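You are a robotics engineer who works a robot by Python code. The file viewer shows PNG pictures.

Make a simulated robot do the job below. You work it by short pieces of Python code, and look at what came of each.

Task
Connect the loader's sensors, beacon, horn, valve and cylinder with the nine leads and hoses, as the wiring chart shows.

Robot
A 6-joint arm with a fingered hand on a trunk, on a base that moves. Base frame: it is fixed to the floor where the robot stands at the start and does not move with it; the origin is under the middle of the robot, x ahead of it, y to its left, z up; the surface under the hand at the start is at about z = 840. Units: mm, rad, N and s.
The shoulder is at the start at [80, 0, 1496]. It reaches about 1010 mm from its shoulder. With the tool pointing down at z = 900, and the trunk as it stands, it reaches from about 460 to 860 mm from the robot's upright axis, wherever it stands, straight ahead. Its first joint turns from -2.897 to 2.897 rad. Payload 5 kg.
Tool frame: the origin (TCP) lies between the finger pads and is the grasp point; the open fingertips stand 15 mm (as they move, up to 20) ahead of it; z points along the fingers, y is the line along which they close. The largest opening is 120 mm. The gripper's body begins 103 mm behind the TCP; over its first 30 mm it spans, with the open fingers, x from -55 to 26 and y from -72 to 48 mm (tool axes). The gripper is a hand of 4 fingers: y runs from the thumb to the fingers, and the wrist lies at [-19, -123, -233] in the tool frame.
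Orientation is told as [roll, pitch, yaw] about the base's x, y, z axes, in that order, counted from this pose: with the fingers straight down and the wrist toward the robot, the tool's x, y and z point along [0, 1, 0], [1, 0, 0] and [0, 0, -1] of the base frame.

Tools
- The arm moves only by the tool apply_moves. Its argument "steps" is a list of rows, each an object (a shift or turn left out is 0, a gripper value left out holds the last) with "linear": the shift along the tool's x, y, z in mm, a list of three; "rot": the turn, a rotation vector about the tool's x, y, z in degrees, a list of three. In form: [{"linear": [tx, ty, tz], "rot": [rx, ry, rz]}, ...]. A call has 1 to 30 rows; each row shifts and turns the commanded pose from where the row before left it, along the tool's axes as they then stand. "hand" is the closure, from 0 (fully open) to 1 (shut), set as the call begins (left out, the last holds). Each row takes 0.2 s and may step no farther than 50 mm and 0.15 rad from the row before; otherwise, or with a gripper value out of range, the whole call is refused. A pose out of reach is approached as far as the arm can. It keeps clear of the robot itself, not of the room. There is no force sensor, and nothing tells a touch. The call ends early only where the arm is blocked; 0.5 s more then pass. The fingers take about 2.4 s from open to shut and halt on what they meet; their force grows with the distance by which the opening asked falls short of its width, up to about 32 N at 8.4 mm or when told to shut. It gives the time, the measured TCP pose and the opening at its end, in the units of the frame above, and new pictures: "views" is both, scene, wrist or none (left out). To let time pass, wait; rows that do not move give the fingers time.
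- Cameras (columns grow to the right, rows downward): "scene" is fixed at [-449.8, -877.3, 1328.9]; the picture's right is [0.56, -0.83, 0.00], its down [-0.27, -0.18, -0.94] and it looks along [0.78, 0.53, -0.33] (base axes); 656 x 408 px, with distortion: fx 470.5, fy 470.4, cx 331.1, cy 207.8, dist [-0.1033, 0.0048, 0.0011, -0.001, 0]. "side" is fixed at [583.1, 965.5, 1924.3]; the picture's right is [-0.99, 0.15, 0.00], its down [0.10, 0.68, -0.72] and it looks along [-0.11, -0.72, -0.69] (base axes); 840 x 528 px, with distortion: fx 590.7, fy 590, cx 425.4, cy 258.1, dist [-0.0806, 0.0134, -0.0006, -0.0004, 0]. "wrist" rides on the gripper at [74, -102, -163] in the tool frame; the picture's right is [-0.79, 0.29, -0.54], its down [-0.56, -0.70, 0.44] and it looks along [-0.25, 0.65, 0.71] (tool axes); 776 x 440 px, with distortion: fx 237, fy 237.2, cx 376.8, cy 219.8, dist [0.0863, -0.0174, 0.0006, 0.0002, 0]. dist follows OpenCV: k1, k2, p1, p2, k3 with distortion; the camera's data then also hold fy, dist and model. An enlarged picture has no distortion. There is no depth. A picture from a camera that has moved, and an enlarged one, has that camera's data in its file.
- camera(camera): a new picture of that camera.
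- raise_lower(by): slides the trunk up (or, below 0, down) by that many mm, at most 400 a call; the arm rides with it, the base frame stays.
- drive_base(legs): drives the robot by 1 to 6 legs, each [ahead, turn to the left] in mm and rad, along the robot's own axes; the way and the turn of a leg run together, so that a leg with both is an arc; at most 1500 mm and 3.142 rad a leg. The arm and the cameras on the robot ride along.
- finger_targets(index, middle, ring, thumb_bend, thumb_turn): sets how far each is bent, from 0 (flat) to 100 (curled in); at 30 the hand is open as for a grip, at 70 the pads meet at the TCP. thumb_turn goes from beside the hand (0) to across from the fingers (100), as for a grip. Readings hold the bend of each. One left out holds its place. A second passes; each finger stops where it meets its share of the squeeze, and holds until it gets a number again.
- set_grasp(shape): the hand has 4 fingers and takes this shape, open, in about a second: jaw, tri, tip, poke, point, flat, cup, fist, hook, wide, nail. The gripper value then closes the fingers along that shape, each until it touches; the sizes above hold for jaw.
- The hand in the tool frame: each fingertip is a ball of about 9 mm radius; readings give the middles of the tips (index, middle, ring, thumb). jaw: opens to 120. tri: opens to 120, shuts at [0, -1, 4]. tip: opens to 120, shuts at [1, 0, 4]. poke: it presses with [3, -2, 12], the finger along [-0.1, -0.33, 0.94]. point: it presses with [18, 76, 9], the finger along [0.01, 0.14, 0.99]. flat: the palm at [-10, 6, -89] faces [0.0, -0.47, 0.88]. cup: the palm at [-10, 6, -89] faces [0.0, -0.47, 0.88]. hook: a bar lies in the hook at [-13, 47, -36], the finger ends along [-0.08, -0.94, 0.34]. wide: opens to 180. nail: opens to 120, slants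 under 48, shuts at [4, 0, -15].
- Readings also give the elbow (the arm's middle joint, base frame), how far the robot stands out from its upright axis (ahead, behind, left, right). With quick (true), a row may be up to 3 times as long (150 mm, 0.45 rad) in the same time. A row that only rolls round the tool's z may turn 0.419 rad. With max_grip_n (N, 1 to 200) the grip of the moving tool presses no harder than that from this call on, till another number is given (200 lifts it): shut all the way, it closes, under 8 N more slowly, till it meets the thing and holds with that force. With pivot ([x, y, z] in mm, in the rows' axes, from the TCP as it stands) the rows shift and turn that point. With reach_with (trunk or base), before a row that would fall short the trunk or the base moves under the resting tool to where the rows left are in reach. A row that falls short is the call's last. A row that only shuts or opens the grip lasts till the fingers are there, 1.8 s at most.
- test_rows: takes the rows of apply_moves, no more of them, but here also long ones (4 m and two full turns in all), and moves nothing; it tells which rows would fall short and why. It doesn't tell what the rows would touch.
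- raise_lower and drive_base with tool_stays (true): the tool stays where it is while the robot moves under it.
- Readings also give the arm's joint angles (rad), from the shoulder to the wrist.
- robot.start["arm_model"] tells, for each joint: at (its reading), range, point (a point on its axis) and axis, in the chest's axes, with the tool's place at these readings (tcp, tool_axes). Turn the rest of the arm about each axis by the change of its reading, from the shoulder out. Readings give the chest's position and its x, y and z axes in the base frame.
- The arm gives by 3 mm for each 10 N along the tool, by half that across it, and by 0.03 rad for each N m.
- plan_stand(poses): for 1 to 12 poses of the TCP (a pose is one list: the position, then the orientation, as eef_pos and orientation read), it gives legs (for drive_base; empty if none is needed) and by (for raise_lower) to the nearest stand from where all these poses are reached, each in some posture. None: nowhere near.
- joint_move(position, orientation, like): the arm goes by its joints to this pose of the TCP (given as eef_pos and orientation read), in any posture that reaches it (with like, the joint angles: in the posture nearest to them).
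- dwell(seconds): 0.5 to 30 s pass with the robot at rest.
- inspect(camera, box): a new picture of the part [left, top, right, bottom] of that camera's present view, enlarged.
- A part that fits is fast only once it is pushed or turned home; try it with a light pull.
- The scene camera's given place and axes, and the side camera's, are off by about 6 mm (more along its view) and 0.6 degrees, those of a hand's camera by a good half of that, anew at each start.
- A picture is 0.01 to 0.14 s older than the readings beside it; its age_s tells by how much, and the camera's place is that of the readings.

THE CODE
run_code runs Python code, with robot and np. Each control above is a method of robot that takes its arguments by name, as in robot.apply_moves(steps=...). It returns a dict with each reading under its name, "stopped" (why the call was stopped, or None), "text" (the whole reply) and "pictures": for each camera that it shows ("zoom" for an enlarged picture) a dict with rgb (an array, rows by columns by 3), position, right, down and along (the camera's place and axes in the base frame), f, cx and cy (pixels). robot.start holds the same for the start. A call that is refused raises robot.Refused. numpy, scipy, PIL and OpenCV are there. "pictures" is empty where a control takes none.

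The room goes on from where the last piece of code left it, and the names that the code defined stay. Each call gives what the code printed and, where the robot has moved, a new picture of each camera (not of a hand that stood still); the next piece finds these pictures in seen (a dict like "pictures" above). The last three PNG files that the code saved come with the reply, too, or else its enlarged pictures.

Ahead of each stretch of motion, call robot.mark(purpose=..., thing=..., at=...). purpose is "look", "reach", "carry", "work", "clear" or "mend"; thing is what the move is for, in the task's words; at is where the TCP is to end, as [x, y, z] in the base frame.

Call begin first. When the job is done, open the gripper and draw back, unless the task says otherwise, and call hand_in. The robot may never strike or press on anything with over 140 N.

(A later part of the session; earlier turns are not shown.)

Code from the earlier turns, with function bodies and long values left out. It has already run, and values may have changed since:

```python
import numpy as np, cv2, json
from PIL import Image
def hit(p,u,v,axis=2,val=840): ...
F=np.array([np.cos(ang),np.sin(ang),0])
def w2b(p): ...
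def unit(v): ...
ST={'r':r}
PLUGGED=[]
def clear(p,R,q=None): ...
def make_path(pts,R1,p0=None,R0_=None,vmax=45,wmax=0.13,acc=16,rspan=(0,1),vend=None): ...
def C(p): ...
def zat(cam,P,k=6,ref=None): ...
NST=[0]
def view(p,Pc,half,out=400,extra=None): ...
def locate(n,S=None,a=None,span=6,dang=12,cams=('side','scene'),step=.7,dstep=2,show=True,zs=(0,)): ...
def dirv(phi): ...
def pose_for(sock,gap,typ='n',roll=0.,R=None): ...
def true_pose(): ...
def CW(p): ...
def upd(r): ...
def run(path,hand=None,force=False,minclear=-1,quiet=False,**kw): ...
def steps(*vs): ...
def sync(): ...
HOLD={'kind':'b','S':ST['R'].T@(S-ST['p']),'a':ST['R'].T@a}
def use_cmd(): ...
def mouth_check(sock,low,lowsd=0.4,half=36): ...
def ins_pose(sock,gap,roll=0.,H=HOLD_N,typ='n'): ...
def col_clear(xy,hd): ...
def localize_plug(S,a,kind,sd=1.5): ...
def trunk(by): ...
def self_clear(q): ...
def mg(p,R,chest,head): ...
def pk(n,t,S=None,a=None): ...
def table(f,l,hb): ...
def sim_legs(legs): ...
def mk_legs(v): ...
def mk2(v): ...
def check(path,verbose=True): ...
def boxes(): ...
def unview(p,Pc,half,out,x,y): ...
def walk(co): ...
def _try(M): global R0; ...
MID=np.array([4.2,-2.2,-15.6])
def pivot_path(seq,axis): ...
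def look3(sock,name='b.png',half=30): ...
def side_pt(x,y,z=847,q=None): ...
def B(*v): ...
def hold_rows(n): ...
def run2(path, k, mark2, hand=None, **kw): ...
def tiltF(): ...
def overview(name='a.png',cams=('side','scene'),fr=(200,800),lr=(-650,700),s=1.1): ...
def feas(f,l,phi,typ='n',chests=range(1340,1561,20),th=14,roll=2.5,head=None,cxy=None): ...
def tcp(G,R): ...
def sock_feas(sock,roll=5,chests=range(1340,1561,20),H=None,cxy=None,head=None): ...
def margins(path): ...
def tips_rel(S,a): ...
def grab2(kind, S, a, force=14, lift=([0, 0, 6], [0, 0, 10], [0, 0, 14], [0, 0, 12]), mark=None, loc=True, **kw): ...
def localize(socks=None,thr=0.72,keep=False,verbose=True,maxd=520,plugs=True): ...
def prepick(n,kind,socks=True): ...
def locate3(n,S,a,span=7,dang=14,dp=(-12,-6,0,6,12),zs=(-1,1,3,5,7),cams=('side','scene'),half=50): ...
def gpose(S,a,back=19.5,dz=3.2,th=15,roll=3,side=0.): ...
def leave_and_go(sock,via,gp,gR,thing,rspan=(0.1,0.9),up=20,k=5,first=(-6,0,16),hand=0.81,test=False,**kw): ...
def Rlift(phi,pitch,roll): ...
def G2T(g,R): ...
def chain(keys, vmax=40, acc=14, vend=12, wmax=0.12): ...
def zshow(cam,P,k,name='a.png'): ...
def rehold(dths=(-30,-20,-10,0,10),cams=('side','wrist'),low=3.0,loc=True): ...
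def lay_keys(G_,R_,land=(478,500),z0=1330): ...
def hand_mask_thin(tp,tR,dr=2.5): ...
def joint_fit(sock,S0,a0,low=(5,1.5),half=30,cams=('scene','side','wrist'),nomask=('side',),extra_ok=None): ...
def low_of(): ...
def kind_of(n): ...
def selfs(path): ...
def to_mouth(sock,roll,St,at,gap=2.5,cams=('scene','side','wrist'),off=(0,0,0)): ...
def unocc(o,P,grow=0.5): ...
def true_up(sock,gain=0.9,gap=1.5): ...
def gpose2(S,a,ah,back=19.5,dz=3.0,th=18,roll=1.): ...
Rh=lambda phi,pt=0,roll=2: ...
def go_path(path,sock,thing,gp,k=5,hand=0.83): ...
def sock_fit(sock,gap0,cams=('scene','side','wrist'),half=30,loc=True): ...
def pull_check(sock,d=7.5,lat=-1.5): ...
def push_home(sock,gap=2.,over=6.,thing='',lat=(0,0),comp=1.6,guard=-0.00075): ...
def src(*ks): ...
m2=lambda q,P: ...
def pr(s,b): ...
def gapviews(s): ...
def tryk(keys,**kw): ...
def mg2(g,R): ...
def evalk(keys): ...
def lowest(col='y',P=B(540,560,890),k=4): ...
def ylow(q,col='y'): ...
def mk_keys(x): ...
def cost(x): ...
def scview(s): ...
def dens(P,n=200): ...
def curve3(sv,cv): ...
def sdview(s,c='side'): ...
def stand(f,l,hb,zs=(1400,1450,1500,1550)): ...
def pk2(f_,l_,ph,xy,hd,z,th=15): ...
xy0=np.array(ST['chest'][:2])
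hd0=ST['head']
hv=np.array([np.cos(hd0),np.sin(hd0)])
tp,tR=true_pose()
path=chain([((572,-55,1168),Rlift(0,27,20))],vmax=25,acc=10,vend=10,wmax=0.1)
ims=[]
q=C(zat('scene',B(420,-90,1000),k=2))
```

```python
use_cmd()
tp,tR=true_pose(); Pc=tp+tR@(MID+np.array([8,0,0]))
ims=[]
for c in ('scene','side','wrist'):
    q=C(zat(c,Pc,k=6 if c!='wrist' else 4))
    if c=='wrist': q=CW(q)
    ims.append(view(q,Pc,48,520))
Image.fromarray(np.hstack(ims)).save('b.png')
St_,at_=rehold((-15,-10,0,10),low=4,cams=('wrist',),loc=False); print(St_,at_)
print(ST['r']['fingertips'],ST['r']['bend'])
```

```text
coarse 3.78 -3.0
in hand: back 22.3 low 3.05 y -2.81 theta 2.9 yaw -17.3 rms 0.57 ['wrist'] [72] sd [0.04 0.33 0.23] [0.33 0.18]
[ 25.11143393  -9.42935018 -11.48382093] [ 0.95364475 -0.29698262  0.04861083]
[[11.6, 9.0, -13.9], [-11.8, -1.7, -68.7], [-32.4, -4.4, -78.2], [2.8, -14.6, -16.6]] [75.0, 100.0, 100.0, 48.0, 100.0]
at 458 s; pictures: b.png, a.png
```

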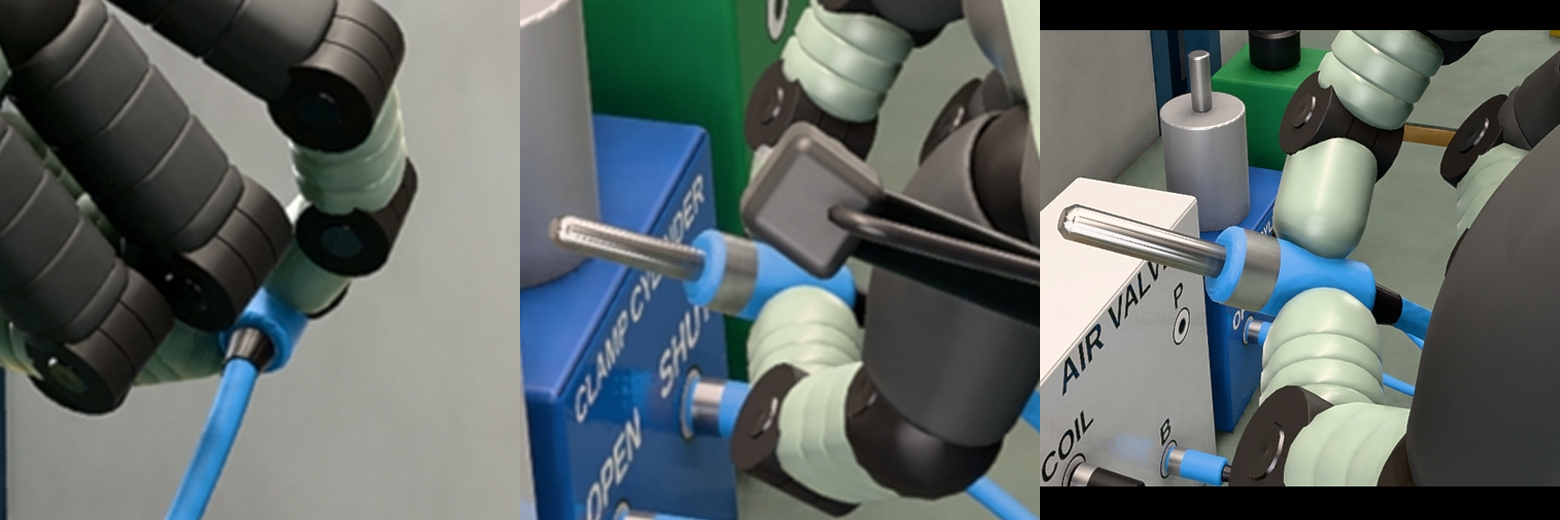

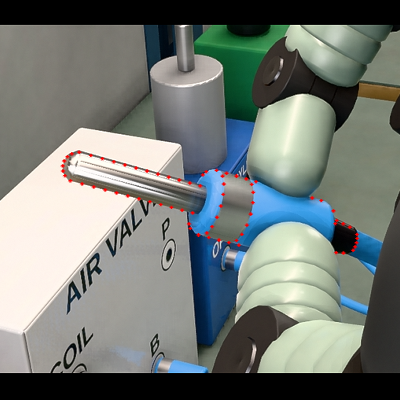

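```python
Hn={'kind':'b','S':np.array([25,-4.5,-11.]),'a':unit(np.array([1,-0.1,0.1]))}
p_,R_=ins_pose('filter',34,3,H=Hn); Gs=w2b(p_+R_@MID); print(Gs)
keys=[((660,-70,1215),Rlift(-6,33,18)),((668,-240,1165),Rlift(-20,24,10)),((645,-425,1035),Rlift(-18,4,5)),(Gs,R_)]
path=chain(keys,vmax=38,acc=12,vend=8,wmax=0.12)
okk,w=check(path); print(margins(path)); print(selfs(path)); assert okk and w[0][0]>10
run(path,max_grip_n=13,quiet=True)
Z_,ob=localize(thr=0.7)
St_,at_=rehold((-15,-10,0,10,15),low=3.5,cams=('wrist',),loc=False) if False else (None,None)
tp,tR=true_pose(); print(w2b(tp-ST['p']))
```

```text
[ 638.06065864 -505.7296033   957.31406617]
21 rows; ik True margin 0.14 maxdq 0.13 self 59 clear [(50.9, 'rod', 'cam'), (73.0, 'cyl', 'tIP'), (73.1, 'filter', 'ttip'), (76.6, 'valve', 'tIP')] qend [-0.12  0.59  1.07 -0.42 -1.23  0.97]
[(2, 0.14), (2, 0.16), (2, 0.2), (2, 0.26), (2, 0.3), (2, 0.34), (2, 0.38), (4, 0.41), (4, 0.41), (4, 0.44), (4, 0.47), (4, 0.5), (4, 0.53), (4, 0.56), (4, 0.59), (4, 0.62), (4, 0.67), (4, 0.71), (4, 0.74), (4, 0.77), (4, 0.78)]
[59, 65, 77, 88, 95, 101, 108, 115, 122, 128, 133, 139, 145, 153, 162, 173, 184, 193, 201, 206, 208]
t 462.6 cmd b [ 635.2 -506.8  941.3] read-cmd [ 1.5 -1.3 -0.1] [-0.11  0.1   0.18] open 4.2 tips [6.6, 9.9, -14.0] [5.5, -16.2, -15.9] chest 1500.9 tilt [-0.0001, 0.0] stopped None
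loc dev b [ 1.6  -0.33  0.15] [-0.01 -0.03 -0.  ] {} plugs {'shut': (0.64, 0.11)} missed ['filter']
[ 1.58951447 -1.15757733 -0.16094558]
at 463 s; pictures: scene, wrist, side, 1724_zoom.png, 1725_zoom.png
```

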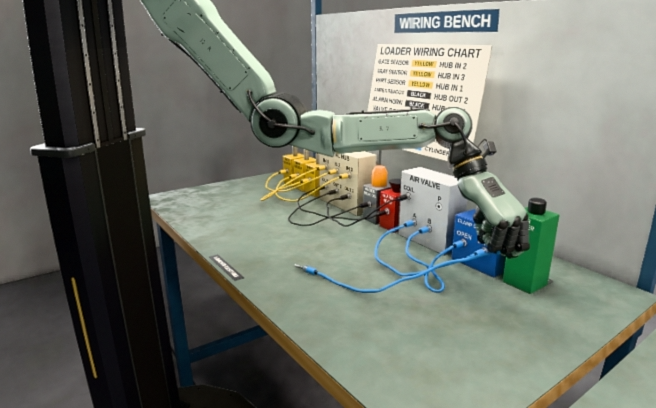

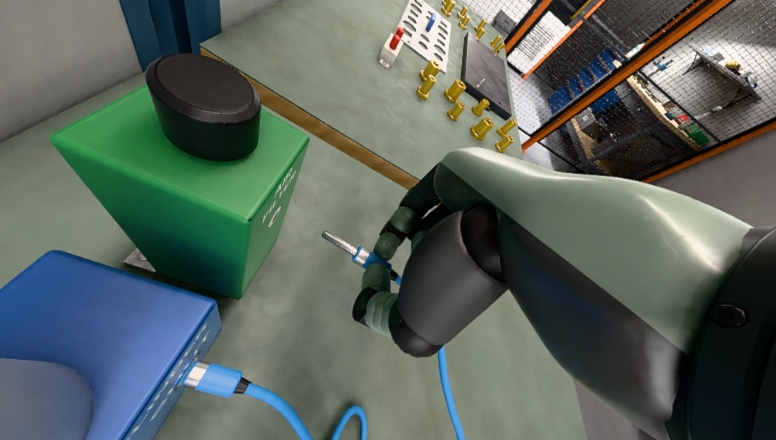

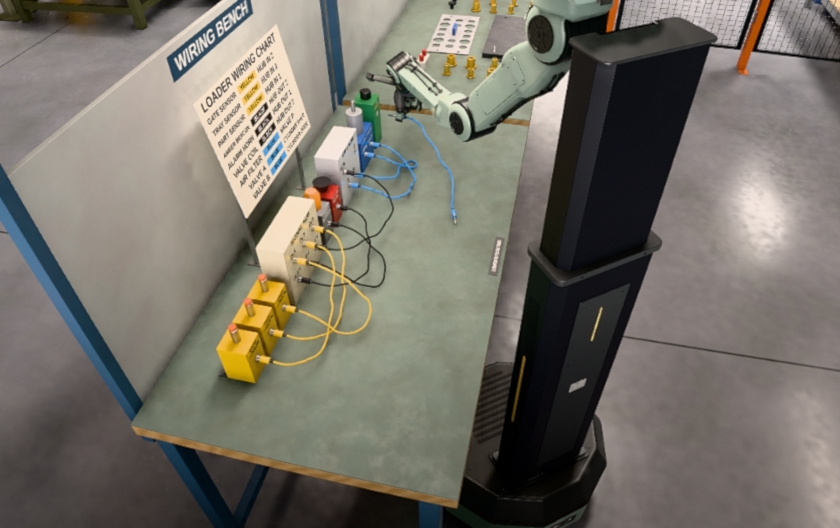

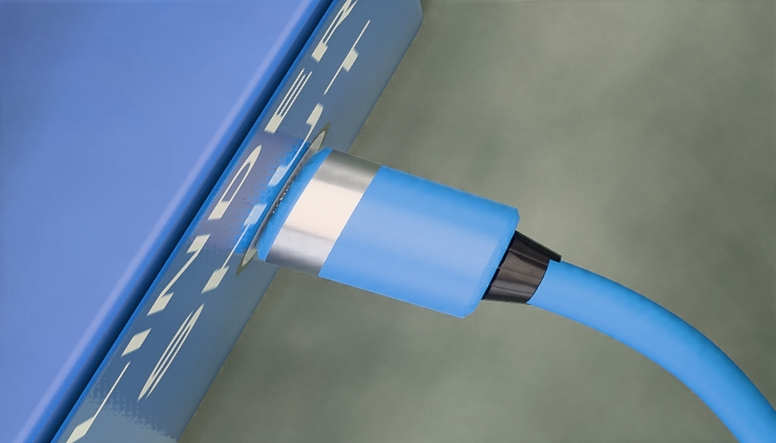

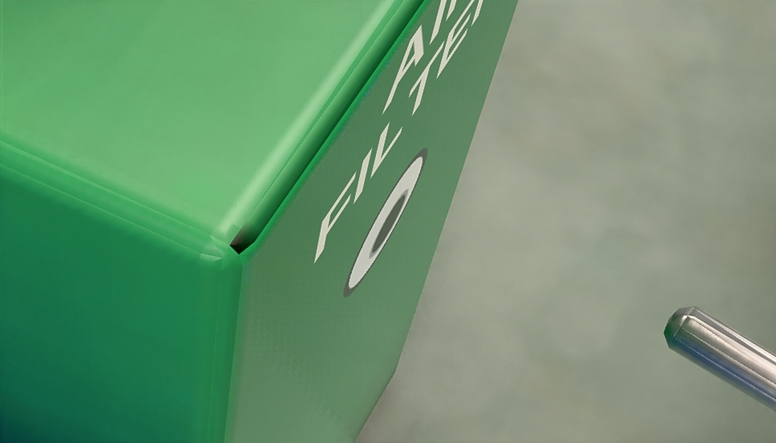

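```python
HOLD['S'],HOLD['a']=MID+np.array([0,-0.5,3.5])+21*unit(np.array([1,0,0.05])),unit(np.array([1,0,0.05]))
# rehold without a new localisation
_uc=use_cmd
use_cmd=lambda: None
try: St_,at_=rehold((-21,-10,0,12),low=4.0,cams=('wrist',),loc=False)
finally: use_cmd=_uc
print(St_,at_)
rj=joint_fit('filter',St_,at_,cams=('scene','side','wrist'),half=45)
```

```text
coarse 3.88 6.0
in hand: back 21.3 low 3.99 y -3.71 theta 8.5 yaw 3.1 rms 0.52 ['wrist'] [63] sd [0.14 0.13 0.31] [0.3  0.48]
[24.67923052 -2.55536333 -8.51202709] [0.98757446 0.05440311 0.14743472]
theta 9.5 yaw 3.6 rms 0.68 [10, 49, 64] tip-socket [-33.72  -8.51  -6.9 ] axis L -8.9 U -4.2
at 463 s; pictures: a.png
```

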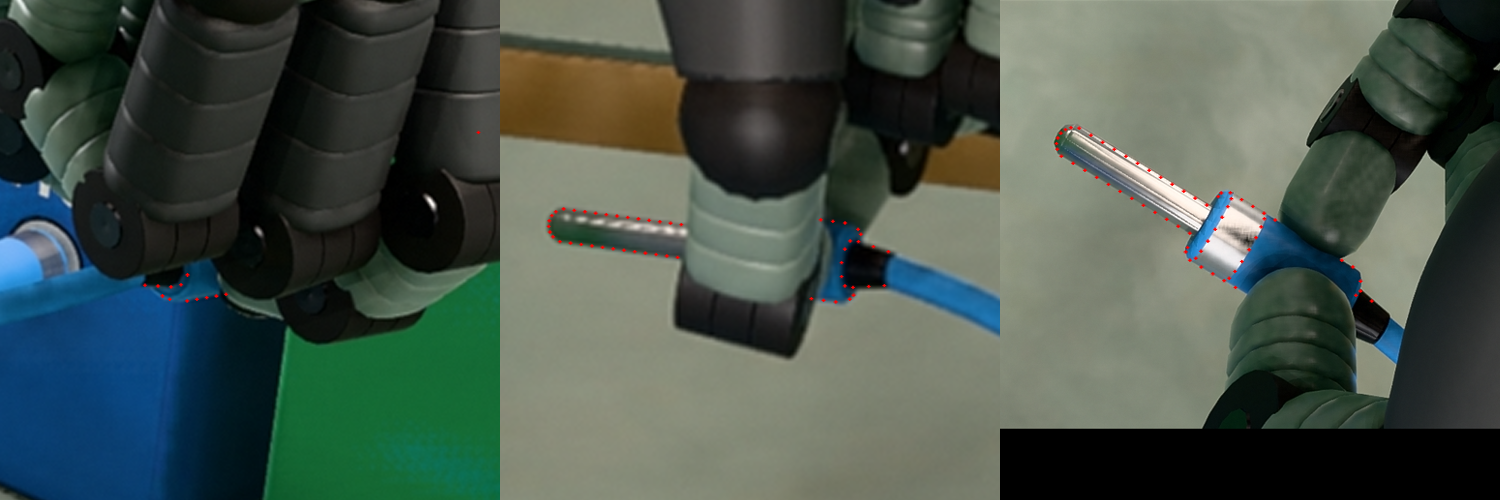

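```python
ROLL=3
St_,at_=rj; HOLD['S'],HOLD['a']=St_,at_; print('low,back',low_of())
sync()
p,R=pose_for('filter',3,'n',ROLL); print('seated clear',clear(p+F*33,R)[:3])
run(make_path([p-F*10,p],R,acc=10,vend=5),quiet=True)
Z_,ob=localize(thr=0.55)
rj=joint_fit('filter',HOLD['S'],HOLD['a'],cams=('scene','side','wrist'),half=45)
```

```text
low,back (5.57, 21.0)
true-cmd [ 1.59 -1.16 -0.16] [-0.09 -0.01  0.08]
seated clear [(9.3, 'filter', 'iDIP'), (23.0, 'cyl', 'tIP'), (25.3, 'cap', 'itip')]
t 464.6 cmd b [ 667.9 -507.7  944.2] read-cmd [-0.1 -1.3  0.6] [ 0.11 -0.09  0.09] open 3.7 tips [5.3, 9.9, -13.9] [2.8, -14.9, -16.9] chest 1500.8 tilt [0.0001, -0.0001] stopped None
loc dev b [ 0.24 -1.38 -0.71] [-0.02 -0.04 -0.06] {'filter': (0.61, 0.3)} plugs {'shut': (0.68, 0.87)} missed []
theta 8.7 yaw -2.1 rms 0.57 [0, 52, 66] tip-socket [-5.39  5.72  0.72] axis L 5.5 U 1.1
at 465 s; pictures: scene, wrist, side, a.png
```

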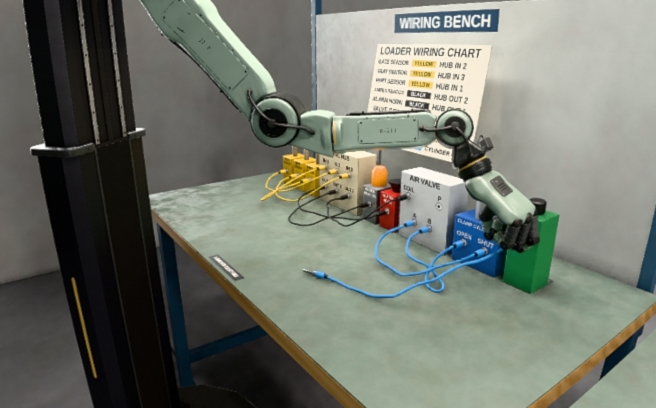

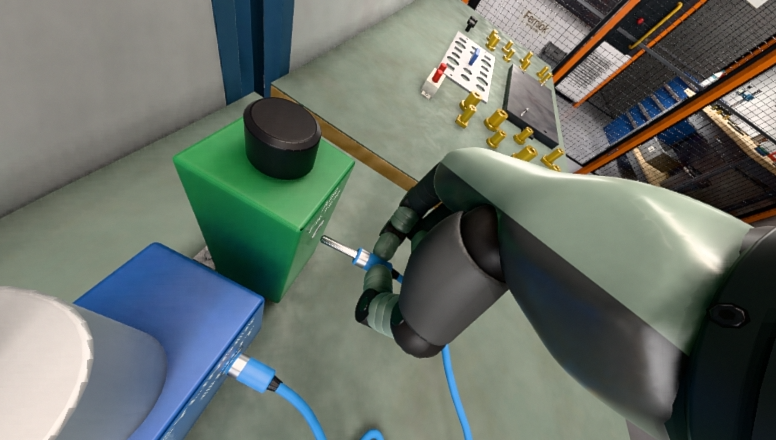

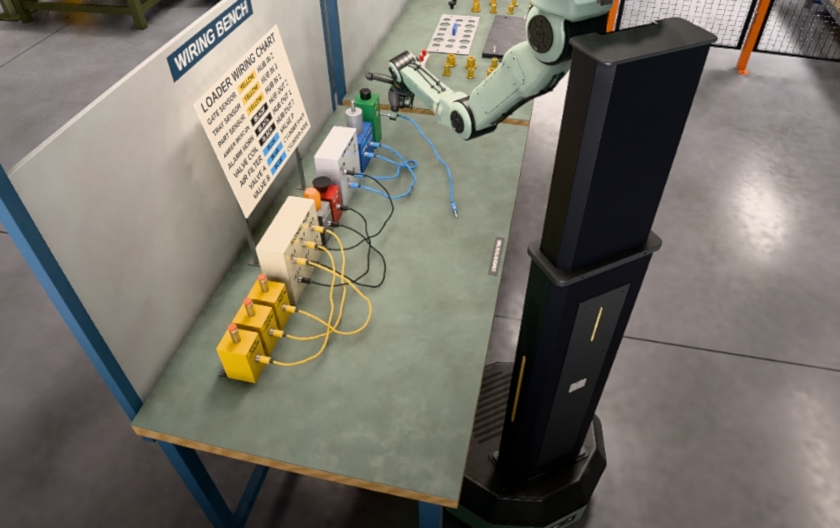

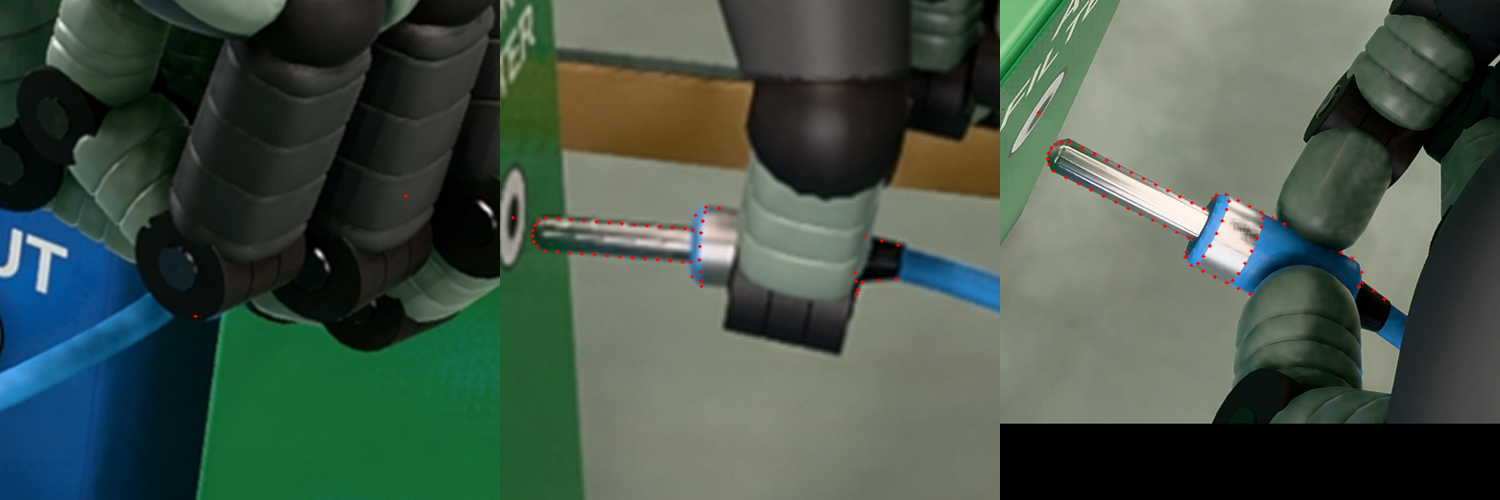

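```python
HOLD['S'],HOLD['a']=rj
g_=true_up('filter',gain=0.95,gap=2.5); print(g_)
Z_,ob=localize(thr=0.5)
rj=joint_fit('filter',HOLD['S'],HOLD['a'],cams=('side','wrist'),half=45)
```

```text
t 465.5 cmd b [ 670.1 -509.2  944.3] read-cmd [-2.4  0.  -0.6] [-0.03  0.11 -0.07] open 3.7 tips [5.3, 9.9, -13.9] [2.8, -14.9, -16.9] chest 1500.8 tilt [0.0003, -0.0002] stopped None
2.5
loc dev b [ 0.67 -0.68  0.01] [-0.01 -0.01 -0.  ] {} plugs {'shut': (0.72, 0.07)} missed []
theta 9.0 yaw -2.2 rms 0.57 [48, 57] tip-socket [-2.98 -1.38 -1.14] axis L 1.2 U -0.2
at 466 s; pictures: scene, wrist, side, a.png
```

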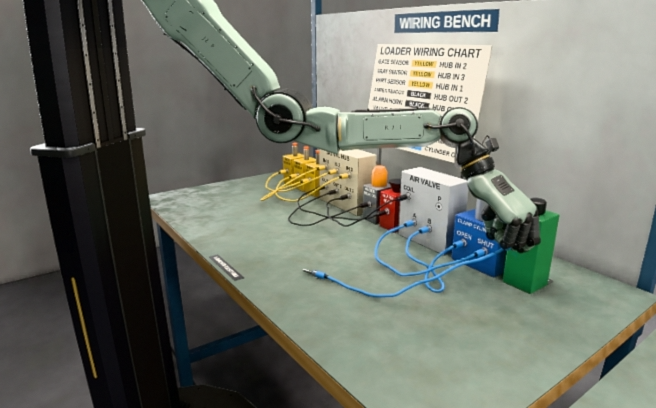

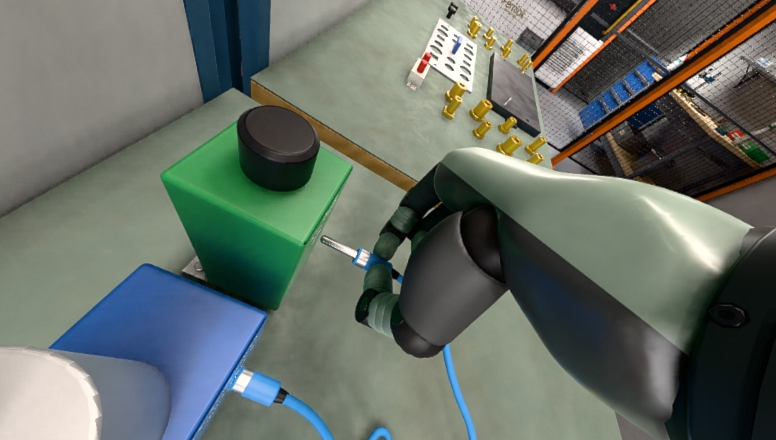

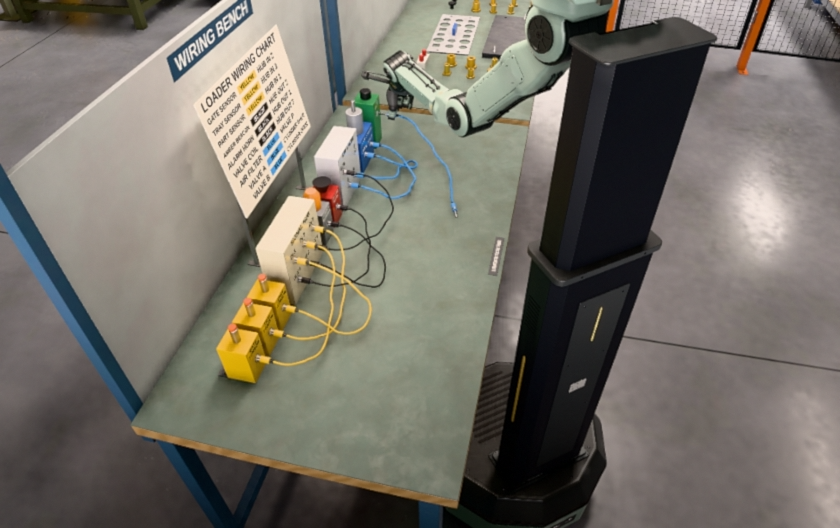

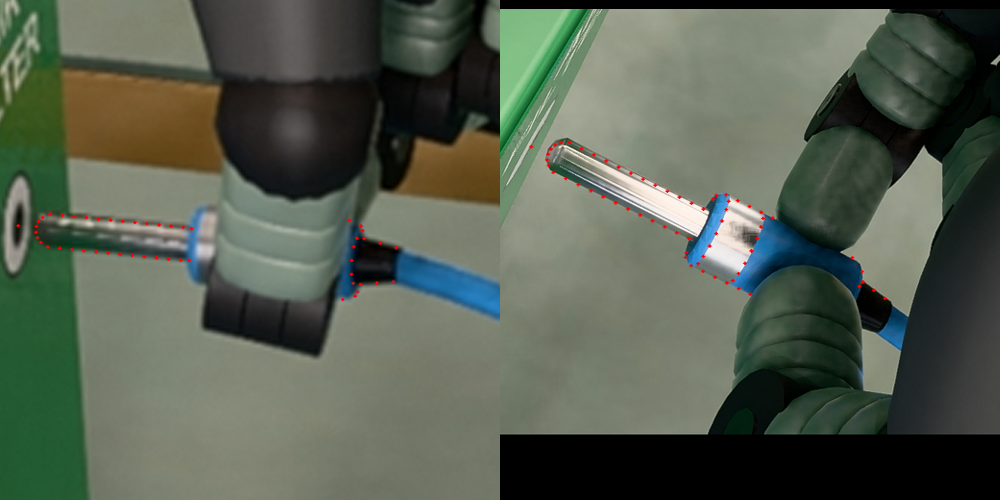

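```python
HOLD['S'],HOLD['a']=rj
robot.mark(purpose='work',thing='hose plug into AIR FILTER',at=(ST['p']+F*33).tolist())
ST['t0']=tiltF(); f0=np.array(ST['r']['fingertips'])[[0,3]]
run(steps([1.5,1.1,1.0],[2.0,0,0],[2.0,0,0],[2.0,0,0]),quiet=True,minclear=-4)
df=np.abs(np.array(ST['r']['fingertips'])[[0,3]]-f0).max(); dt_=tiltF()-ST['t0']; print(dt_,df)
if dt_>-0.00045 and df<2.6:
    run(steps([3.5,0,0],[4,0,0],[4,0,0],[3,0,0]),quiet=True,minclear=-4); print(tiltF()-ST['t0'])
use_cmd(); look3('filter',half=40)
```

```text
t 467.1 cmd b [ 677.6 -508.1  945.3] read-cmd [-0.4  0.8  0. ] [-0.04 -0.   -0.13] open 3.7 tips [5.3, 9.9, -13.9] [2.8, -14.9, -16.9] chest 1500.8 tilt [0.0001, -0.0001] stopped None
-0.00022262743789804604 0.0
t 468.4 cmd b [ 692.1 -508.1  945.3] read-cmd [-2.6 -0.5 -1.4] [ 0.02 -0.06 -0.25] open 3.8 tips [5.3, 9.9, -13.9] [2.1, -15.6, -17.5] chest 1499.2 tilt [-0.0004, 0.0003] stopped None
-0.0008334411941258765
at 469 s; pictures: scene, wrist, side, b.png
```

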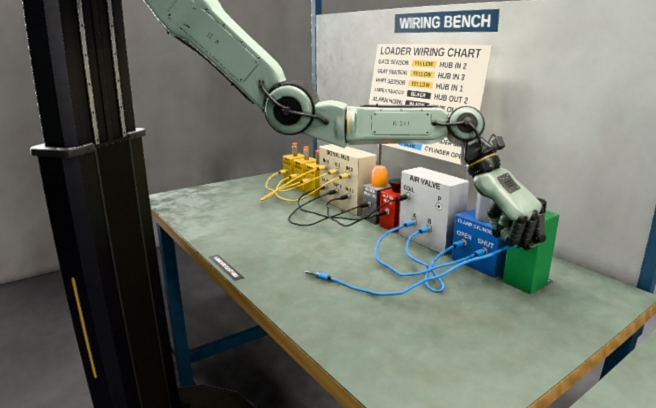

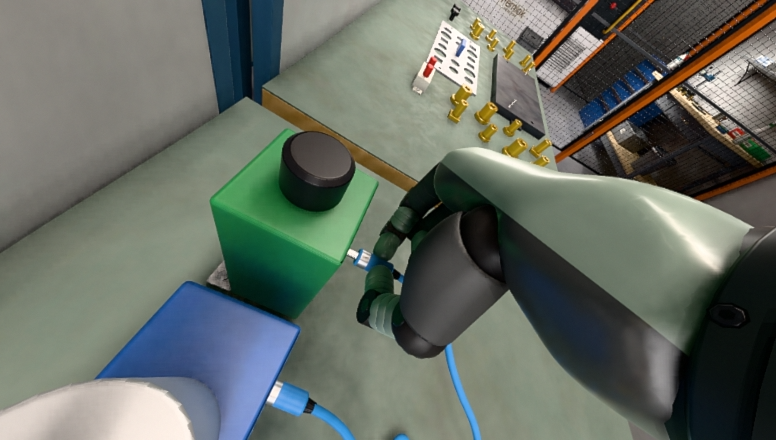

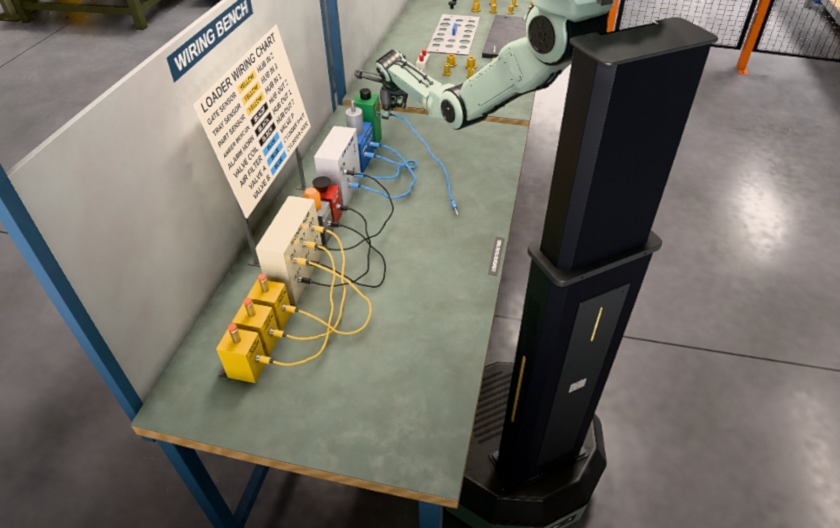

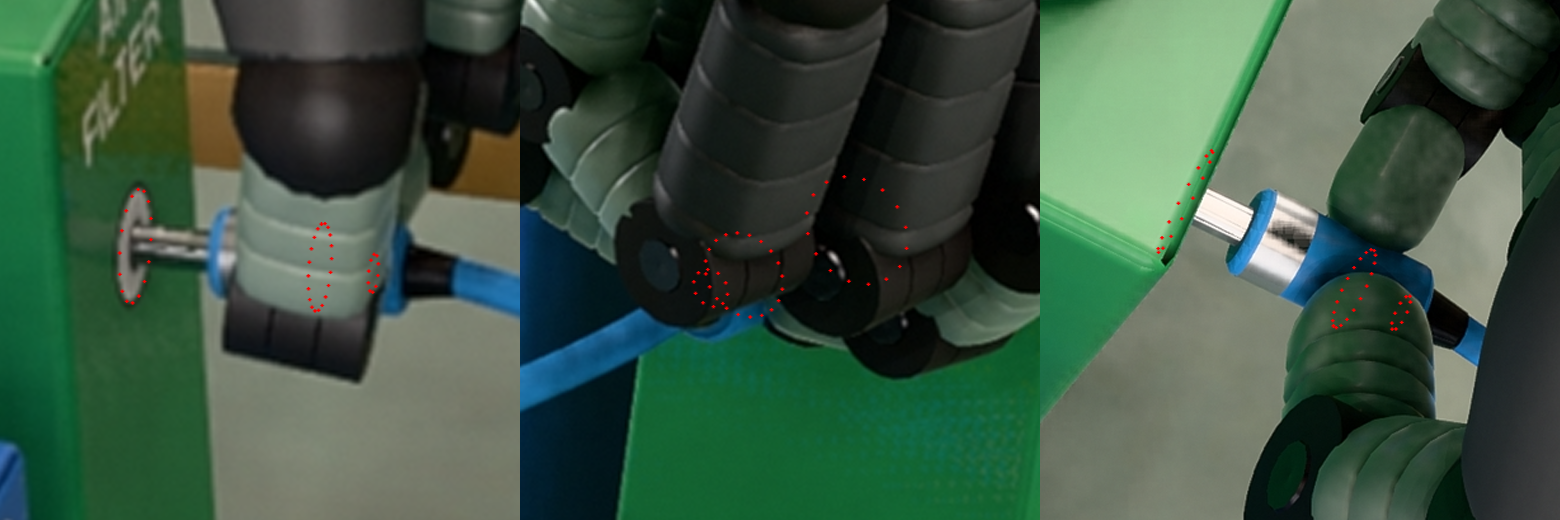

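```python
run(steps([1.5,0,0],[2.5,0.1,0.1],[2.8,0.2,0.1],[2.8,0.2,0.1],[2.8,0.2,0.1],[2.6,0.1,0],[2.0,0,0]),max_grip_n=21,quiet=True,minclear=-10); print(tiltF()-ST['t0'])
use_cmd(); ST['dev'][NST[0]]*=0; look3('filter',half=30)
```

```text
t 470.5 cmd b [ 709.1 -507.3  945.7] read-cmd [-5.2 -0.4 -0.9] [ 0.02 -0.06 -0.37] open 2.9 tips [7.1, 9.7, -14.1] [0.7, -14.8, -15.7] chest 1500.2 tilt [-0.0013, 0.0006] stopped None
-0.0017810195031843683
at 471 s; pictures: scene, wrist, side, b.png
```

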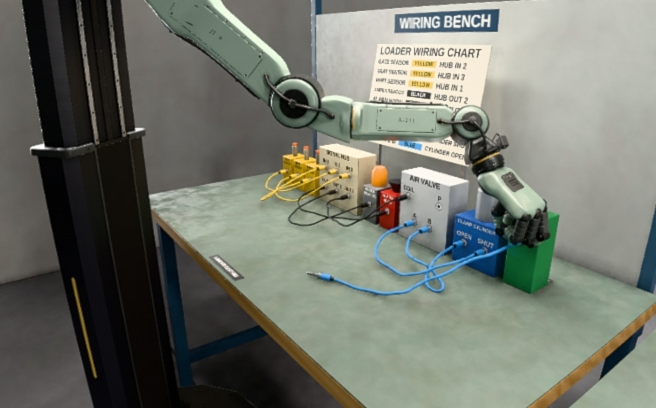

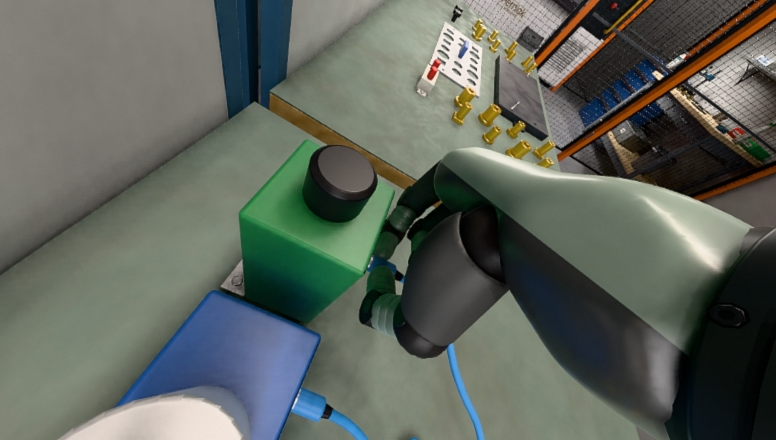

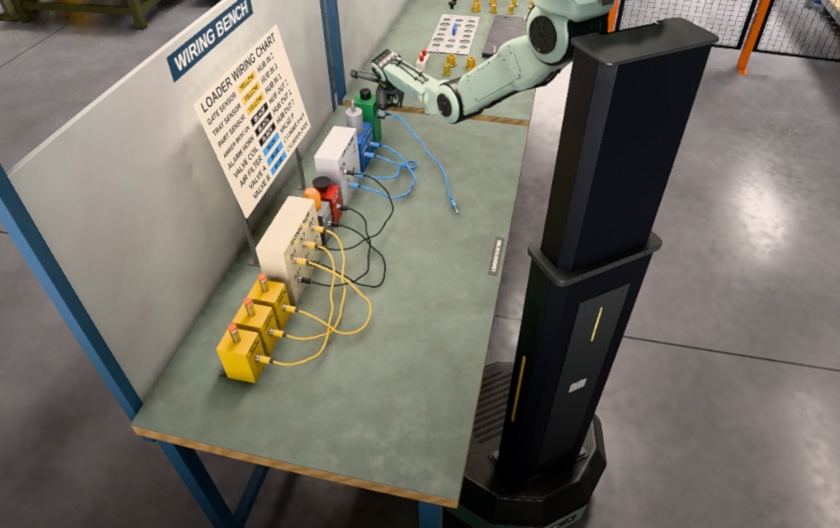

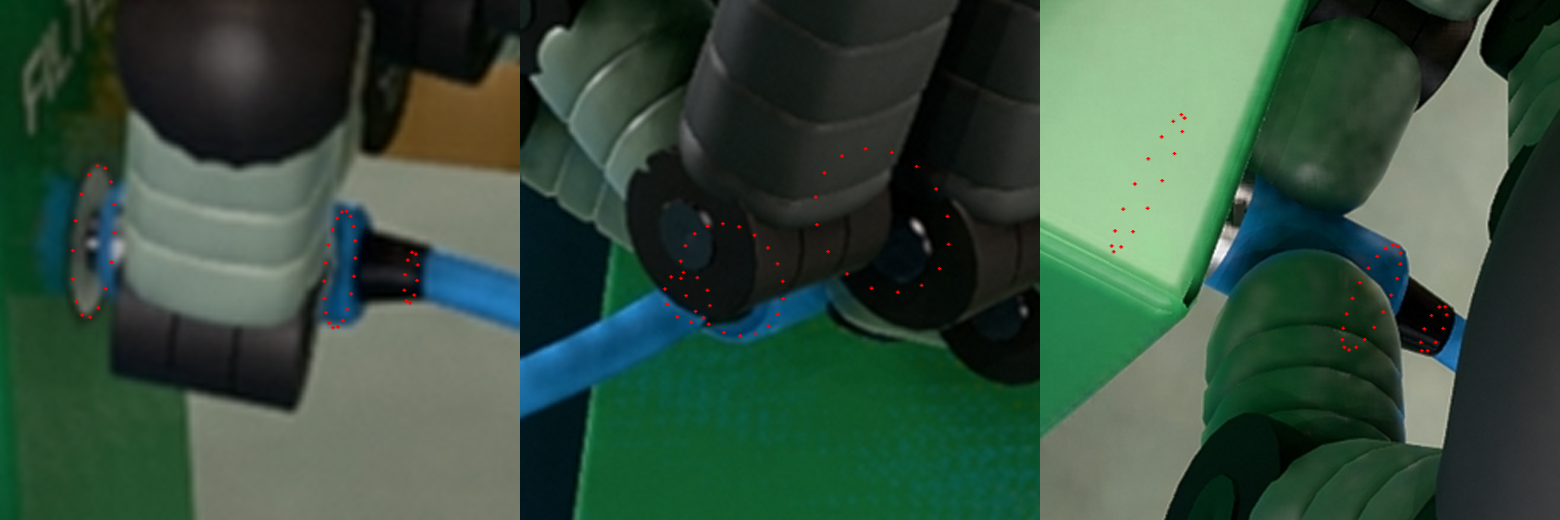

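```python
run(steps([1.5,0,0],[1.5,0,0],[1.0,0,0]),quiet=True,minclear=-10); print(tiltF()-ST['t0'])
use_cmd(); ST['dev'][NST[0]]*=0; look3('filter',half=30)
```

```text
t 471.6 cmd b [ 713.1 -507.3  945.7] read-cmd [-7.4 -0.2 -0.3] [ 0.08  0.11 -0.36] open 3.0 tips [7.1, 9.7, -14.1] [2.3, -15.2, -15.5] chest 1501.0 tilt [-0.0017, 0.001] stopped None
-0.002298601260957414
at 472 s; pictures: scene, wrist, side, b.png
```

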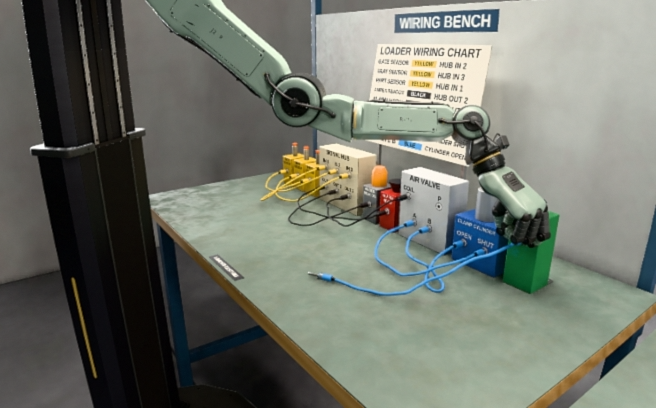

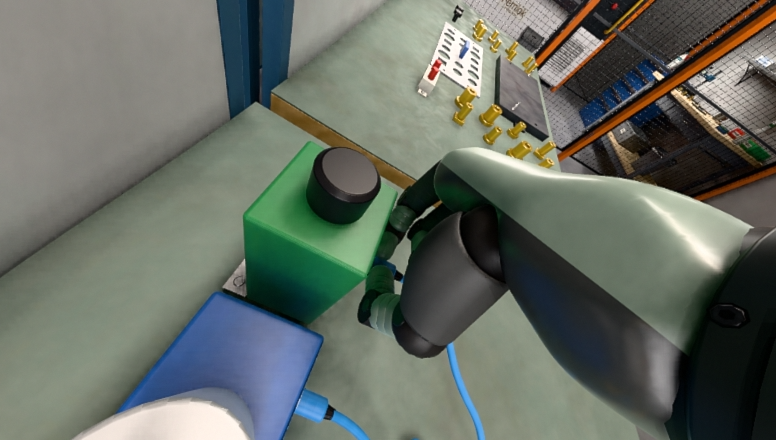

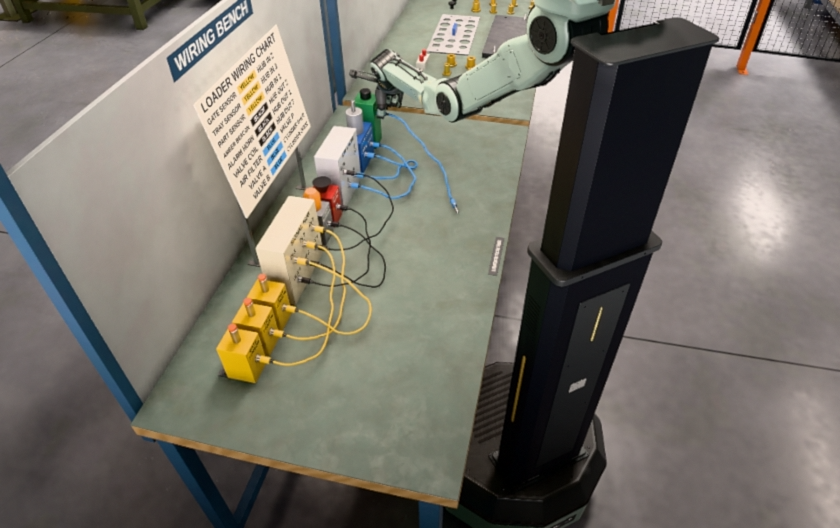

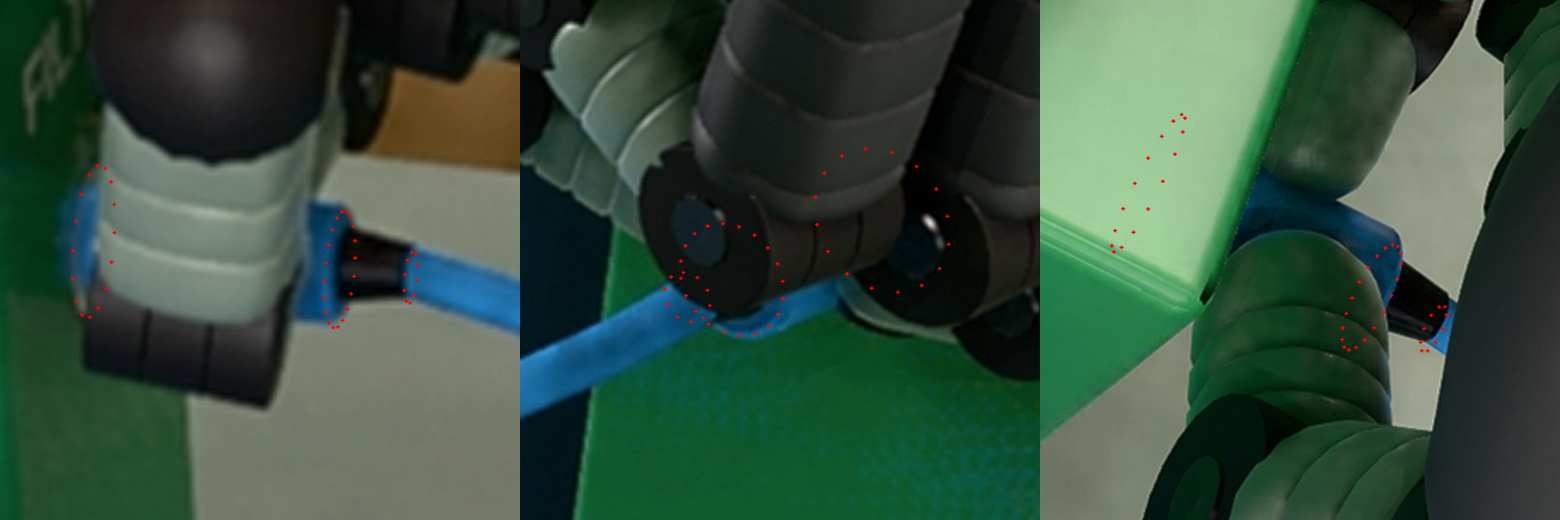

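```python
g1=sdview('filter')
robot.mark(purpose='work',thing='light pull on the plug in AIR FILTER',at=(ST['p']+B(-11.5,-0.8,0)).tolist())
run(steps([-4.5,-0.3,0],[-4,-0.3,0],[-3,-0.2,0]),quiet=True,minclear=-10); print(tiltF()-ST['t0'])
g2=sdview('filter')
sp=robot.camera(camera='side')['pictures']['side']; sp['cam']='side'; sp=C(sp)
A_=hit(sp,455.5,208,2,847); B_=hit(sp,451.5,199,2,847); print(w2b(A_),w2b(B_))
S_,a_=locate('B1R',S=A_,a=unit(A_-B_),span=9,dang=18)
Image.fromarray(np.hstack([g1,g2])).save('a.png')
```

```text
t 472.4 cmd b [ 701.6 -508.1  945.7] read-cmd [2.5 0.4 0.3] [-0.09 -0.   -0.08] open 2.8 tips [7.1, 9.7, -14.1] [4.0, -14.4, -16.2] chest 1500.7 tilt [0.0005, -0.0004] stopped None
0.00025879087888652303
[ 408.92559762 -213.45932125  847.        ] [ 428.26019796 -252.52226196  847.        ]
B1R score 7.12 S [ 411.8 -220.   846.9] dir 116.4 pitch -0.7 rms 0.59 [83, 86]
at 473 s; pictures: scene, wrist, side, loc.png, a.png
```

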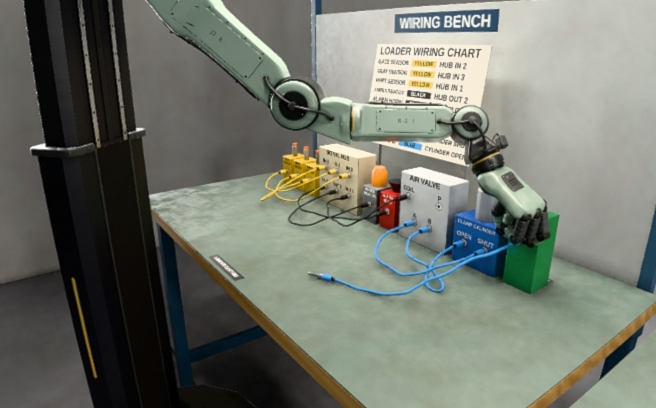

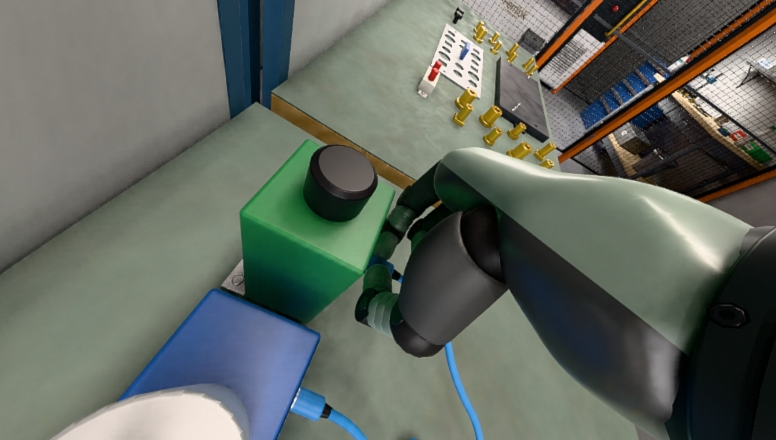

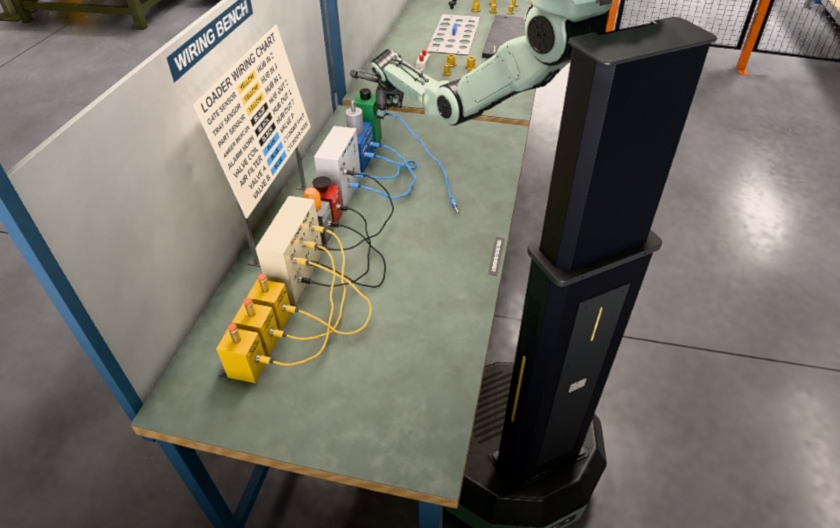

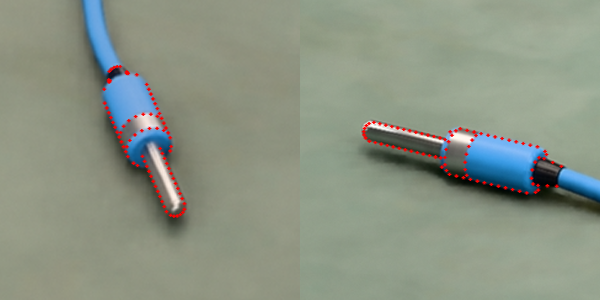

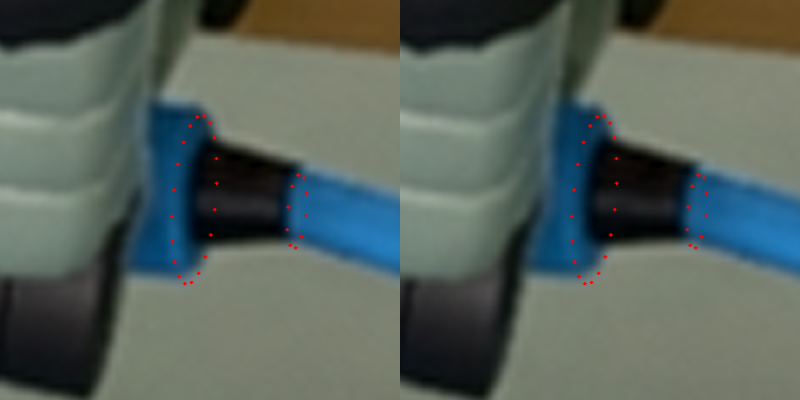

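```python
PLUGGED.append('filter')
for th in (14,17,20):
    print(th,[round(float(mg(*gpose(S_,a_,20,2.2,th,2.5),np.r_[ST['chest'][:2],z],ST['head'])),2) for z in (1440,1470,1500,1530,1560)])
gp,gR=gpose(S_,a_,20.0,2.2,18,2.5)
G0=w2b(ST['p']+ST['R']@MID); Gp=w2b(gp+gR@MID); print(G0,Gp)
keys=[((G0+[-8,0,17]),ST['R']),((G0+[-38,8,45]),Rh(8,-3,3)),((560,-390,985),Rh(52,0,2)),((440,-262,920),Rh(104,1,0)),(Gp+[0,0,40],gR),(Gp+[0,0,20],gR)]
path=hold_rows(2)+chain(keys,vmax=45,acc=16,vend=10,wmax=0.13)
okk,w=check(path); print(margins(path)); print(selfs(path))
```

```text
14 [0.08, 0.15, 0.22, 0.29, 0.37]
17 [0.06, 0.12, 0.19, 0.27, 0.35]
20 [0.03, 0.1, 0.17, 0.25, 0.33]
[ 703.44038111 -506.80453566  961.81745559] [ 420.099665   -237.97725962  849.10781086]
23 rows; ik True margin 0.09 maxdq 0.18 self 127 clear [(3.5, 'plug_filter', 'ttip'), (10.7, 'filter', 'itip'), (19.5, 'table', 'ttip'), (20.3, 'cyl', 'tIP')] qend [ 0.29  0.15  1.41  0.7  -1.87 -1.45]
[(2, 0.83), (2, 0.83), (4, 0.87), (4, 0.83), (4, 0.87), (4, 0.9), (4, 0.89), (4, 0.87), (4, 0.83), (4, 0.77), (4, 0.71), (4, 0.63), (4, 0.55), (4, 0.47), (4, 0.39), (4, 0.31), (4, 0.25), (4, 0.19), (4, 0.14), (4, 0.1), (4, 0.09), (4, 0.12), (4, 0.14)]
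[225, 225, 223, 213, 198, 186, 176, 167, 159, 153, 148, 143, 139, 137, 135, 133, 131, 129, 127, 126, 126, 127, 127]
at 473 s; pictures: none, as the robot has not moved
```

```python
robot.mark(purpose='clear',thing='plug seated in AIR FILTER',at=(ST['p']+B(-10,0,66)).tolist())
run(hold_rows(2)+steps([-4,0,5],[-6,0,11]),hand=0.81,max_grip_n=14,quiet=True,minclear=-3)
trunk(50)
G0=w2b(ST['p']+ST['R']@MID)
keys=[((640,-470,1020),Rh(18,-2,3)),((545,-375,985),Rh(58,0,2)),((440,-260,920),Rh(104,1,1)),(Gp+[0,0,40],gR),(Gp+[0,0,20],gR)]
path=chain(keys,vmax=45,acc=16,vend=10,wmax=0.13)
okk,w=check(path); print(margins(path)); assert okk
robot.mark(purpose='reach',thing='free end of the last hose, for VALVE P',at=gp.tolist())
run(path,hand=0.79,quiet=True)
S_,a_=locate('B1R',span=6,dang=10,show=False)
prepick('B1R','b')
```

```text
t 474.8 cmd b [ 691.6 -508.1  961.7] read-cmd [-0.5 -0.9 -0.1] [-0.09  0.05 -0.25] open 23.1 tips [3.8, 21.1, -14.1] [3.0, -19.9, -16.1] chest 1500.4 tilt [0.0001, -0.0001] stopped None
t 476.0 cmd b [ 691.6 -508.1 1011.7] read-cmd [-0.1 -0.7  0.3] [-0.09  0.05 -0.25] open 23.1 tips [3.8, 21.1, -14.1] [3.0, -19.9, -16.1] chest 1550.5 tilt [0.0002, -0.0003] stopped None
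20 rows; ik True margin 0.21 maxdq 0.20 self 128 clear [(19.5, 'table', 'ttip'), (31.4, 'filter', 'itip'), (39.9, 'cap', 'itip'), (55.0, 'plug_filter', 'itip')] qend [ 0.28  0.18  1.23  0.67 -1.74 -1.55]
[(4, 0.86), (4, 0.89), (4, 0.94), (4, 0.97), (4, 0.97), (4, 0.95), (4, 0.9), (4, 0.83), (4, 0.76), (4, 0.68), (4, 0.6), (4, 0.52), (4, 0.44), (4, 0.37), (4, 0.31), (4, 0.25), (4, 0.22), (4, 0.21), (4, 0.24), (4, 0.26)]
t 480.4 cmd b [ 422.3 -235.9  853.1] read-cmd [-0.7 -0.2  2. ] [ 0.16  0.18 -0.21] open 24.2 tips [4.1, 22.9, -14.0] [3.5, -21.6, -16.1] chest 1550.5 tilt [-0.0001, -0.0001] stopped None
B1R score 6.02 S [ 411.8 -220.   847. ] dir 116.7 pitch -0.3 rms 0.69 [85, 49]
loc dev b [0.13 0.24 0.82] [ 0.   -0.03  0.01] {'P': (0.94, 0.0)} plugs {} missed []
plug seen off by [-0.4   0.14  0.62] rms 0.74 [66]
true-cmd [-0.46 -0.02  0.44]
tips rel plug (back,left,up): [[19.5, -24.1, 22.1], [20.4, 20.5, 22.0]]
at 480 s; pictures: scene, wrist, side, a.png
```

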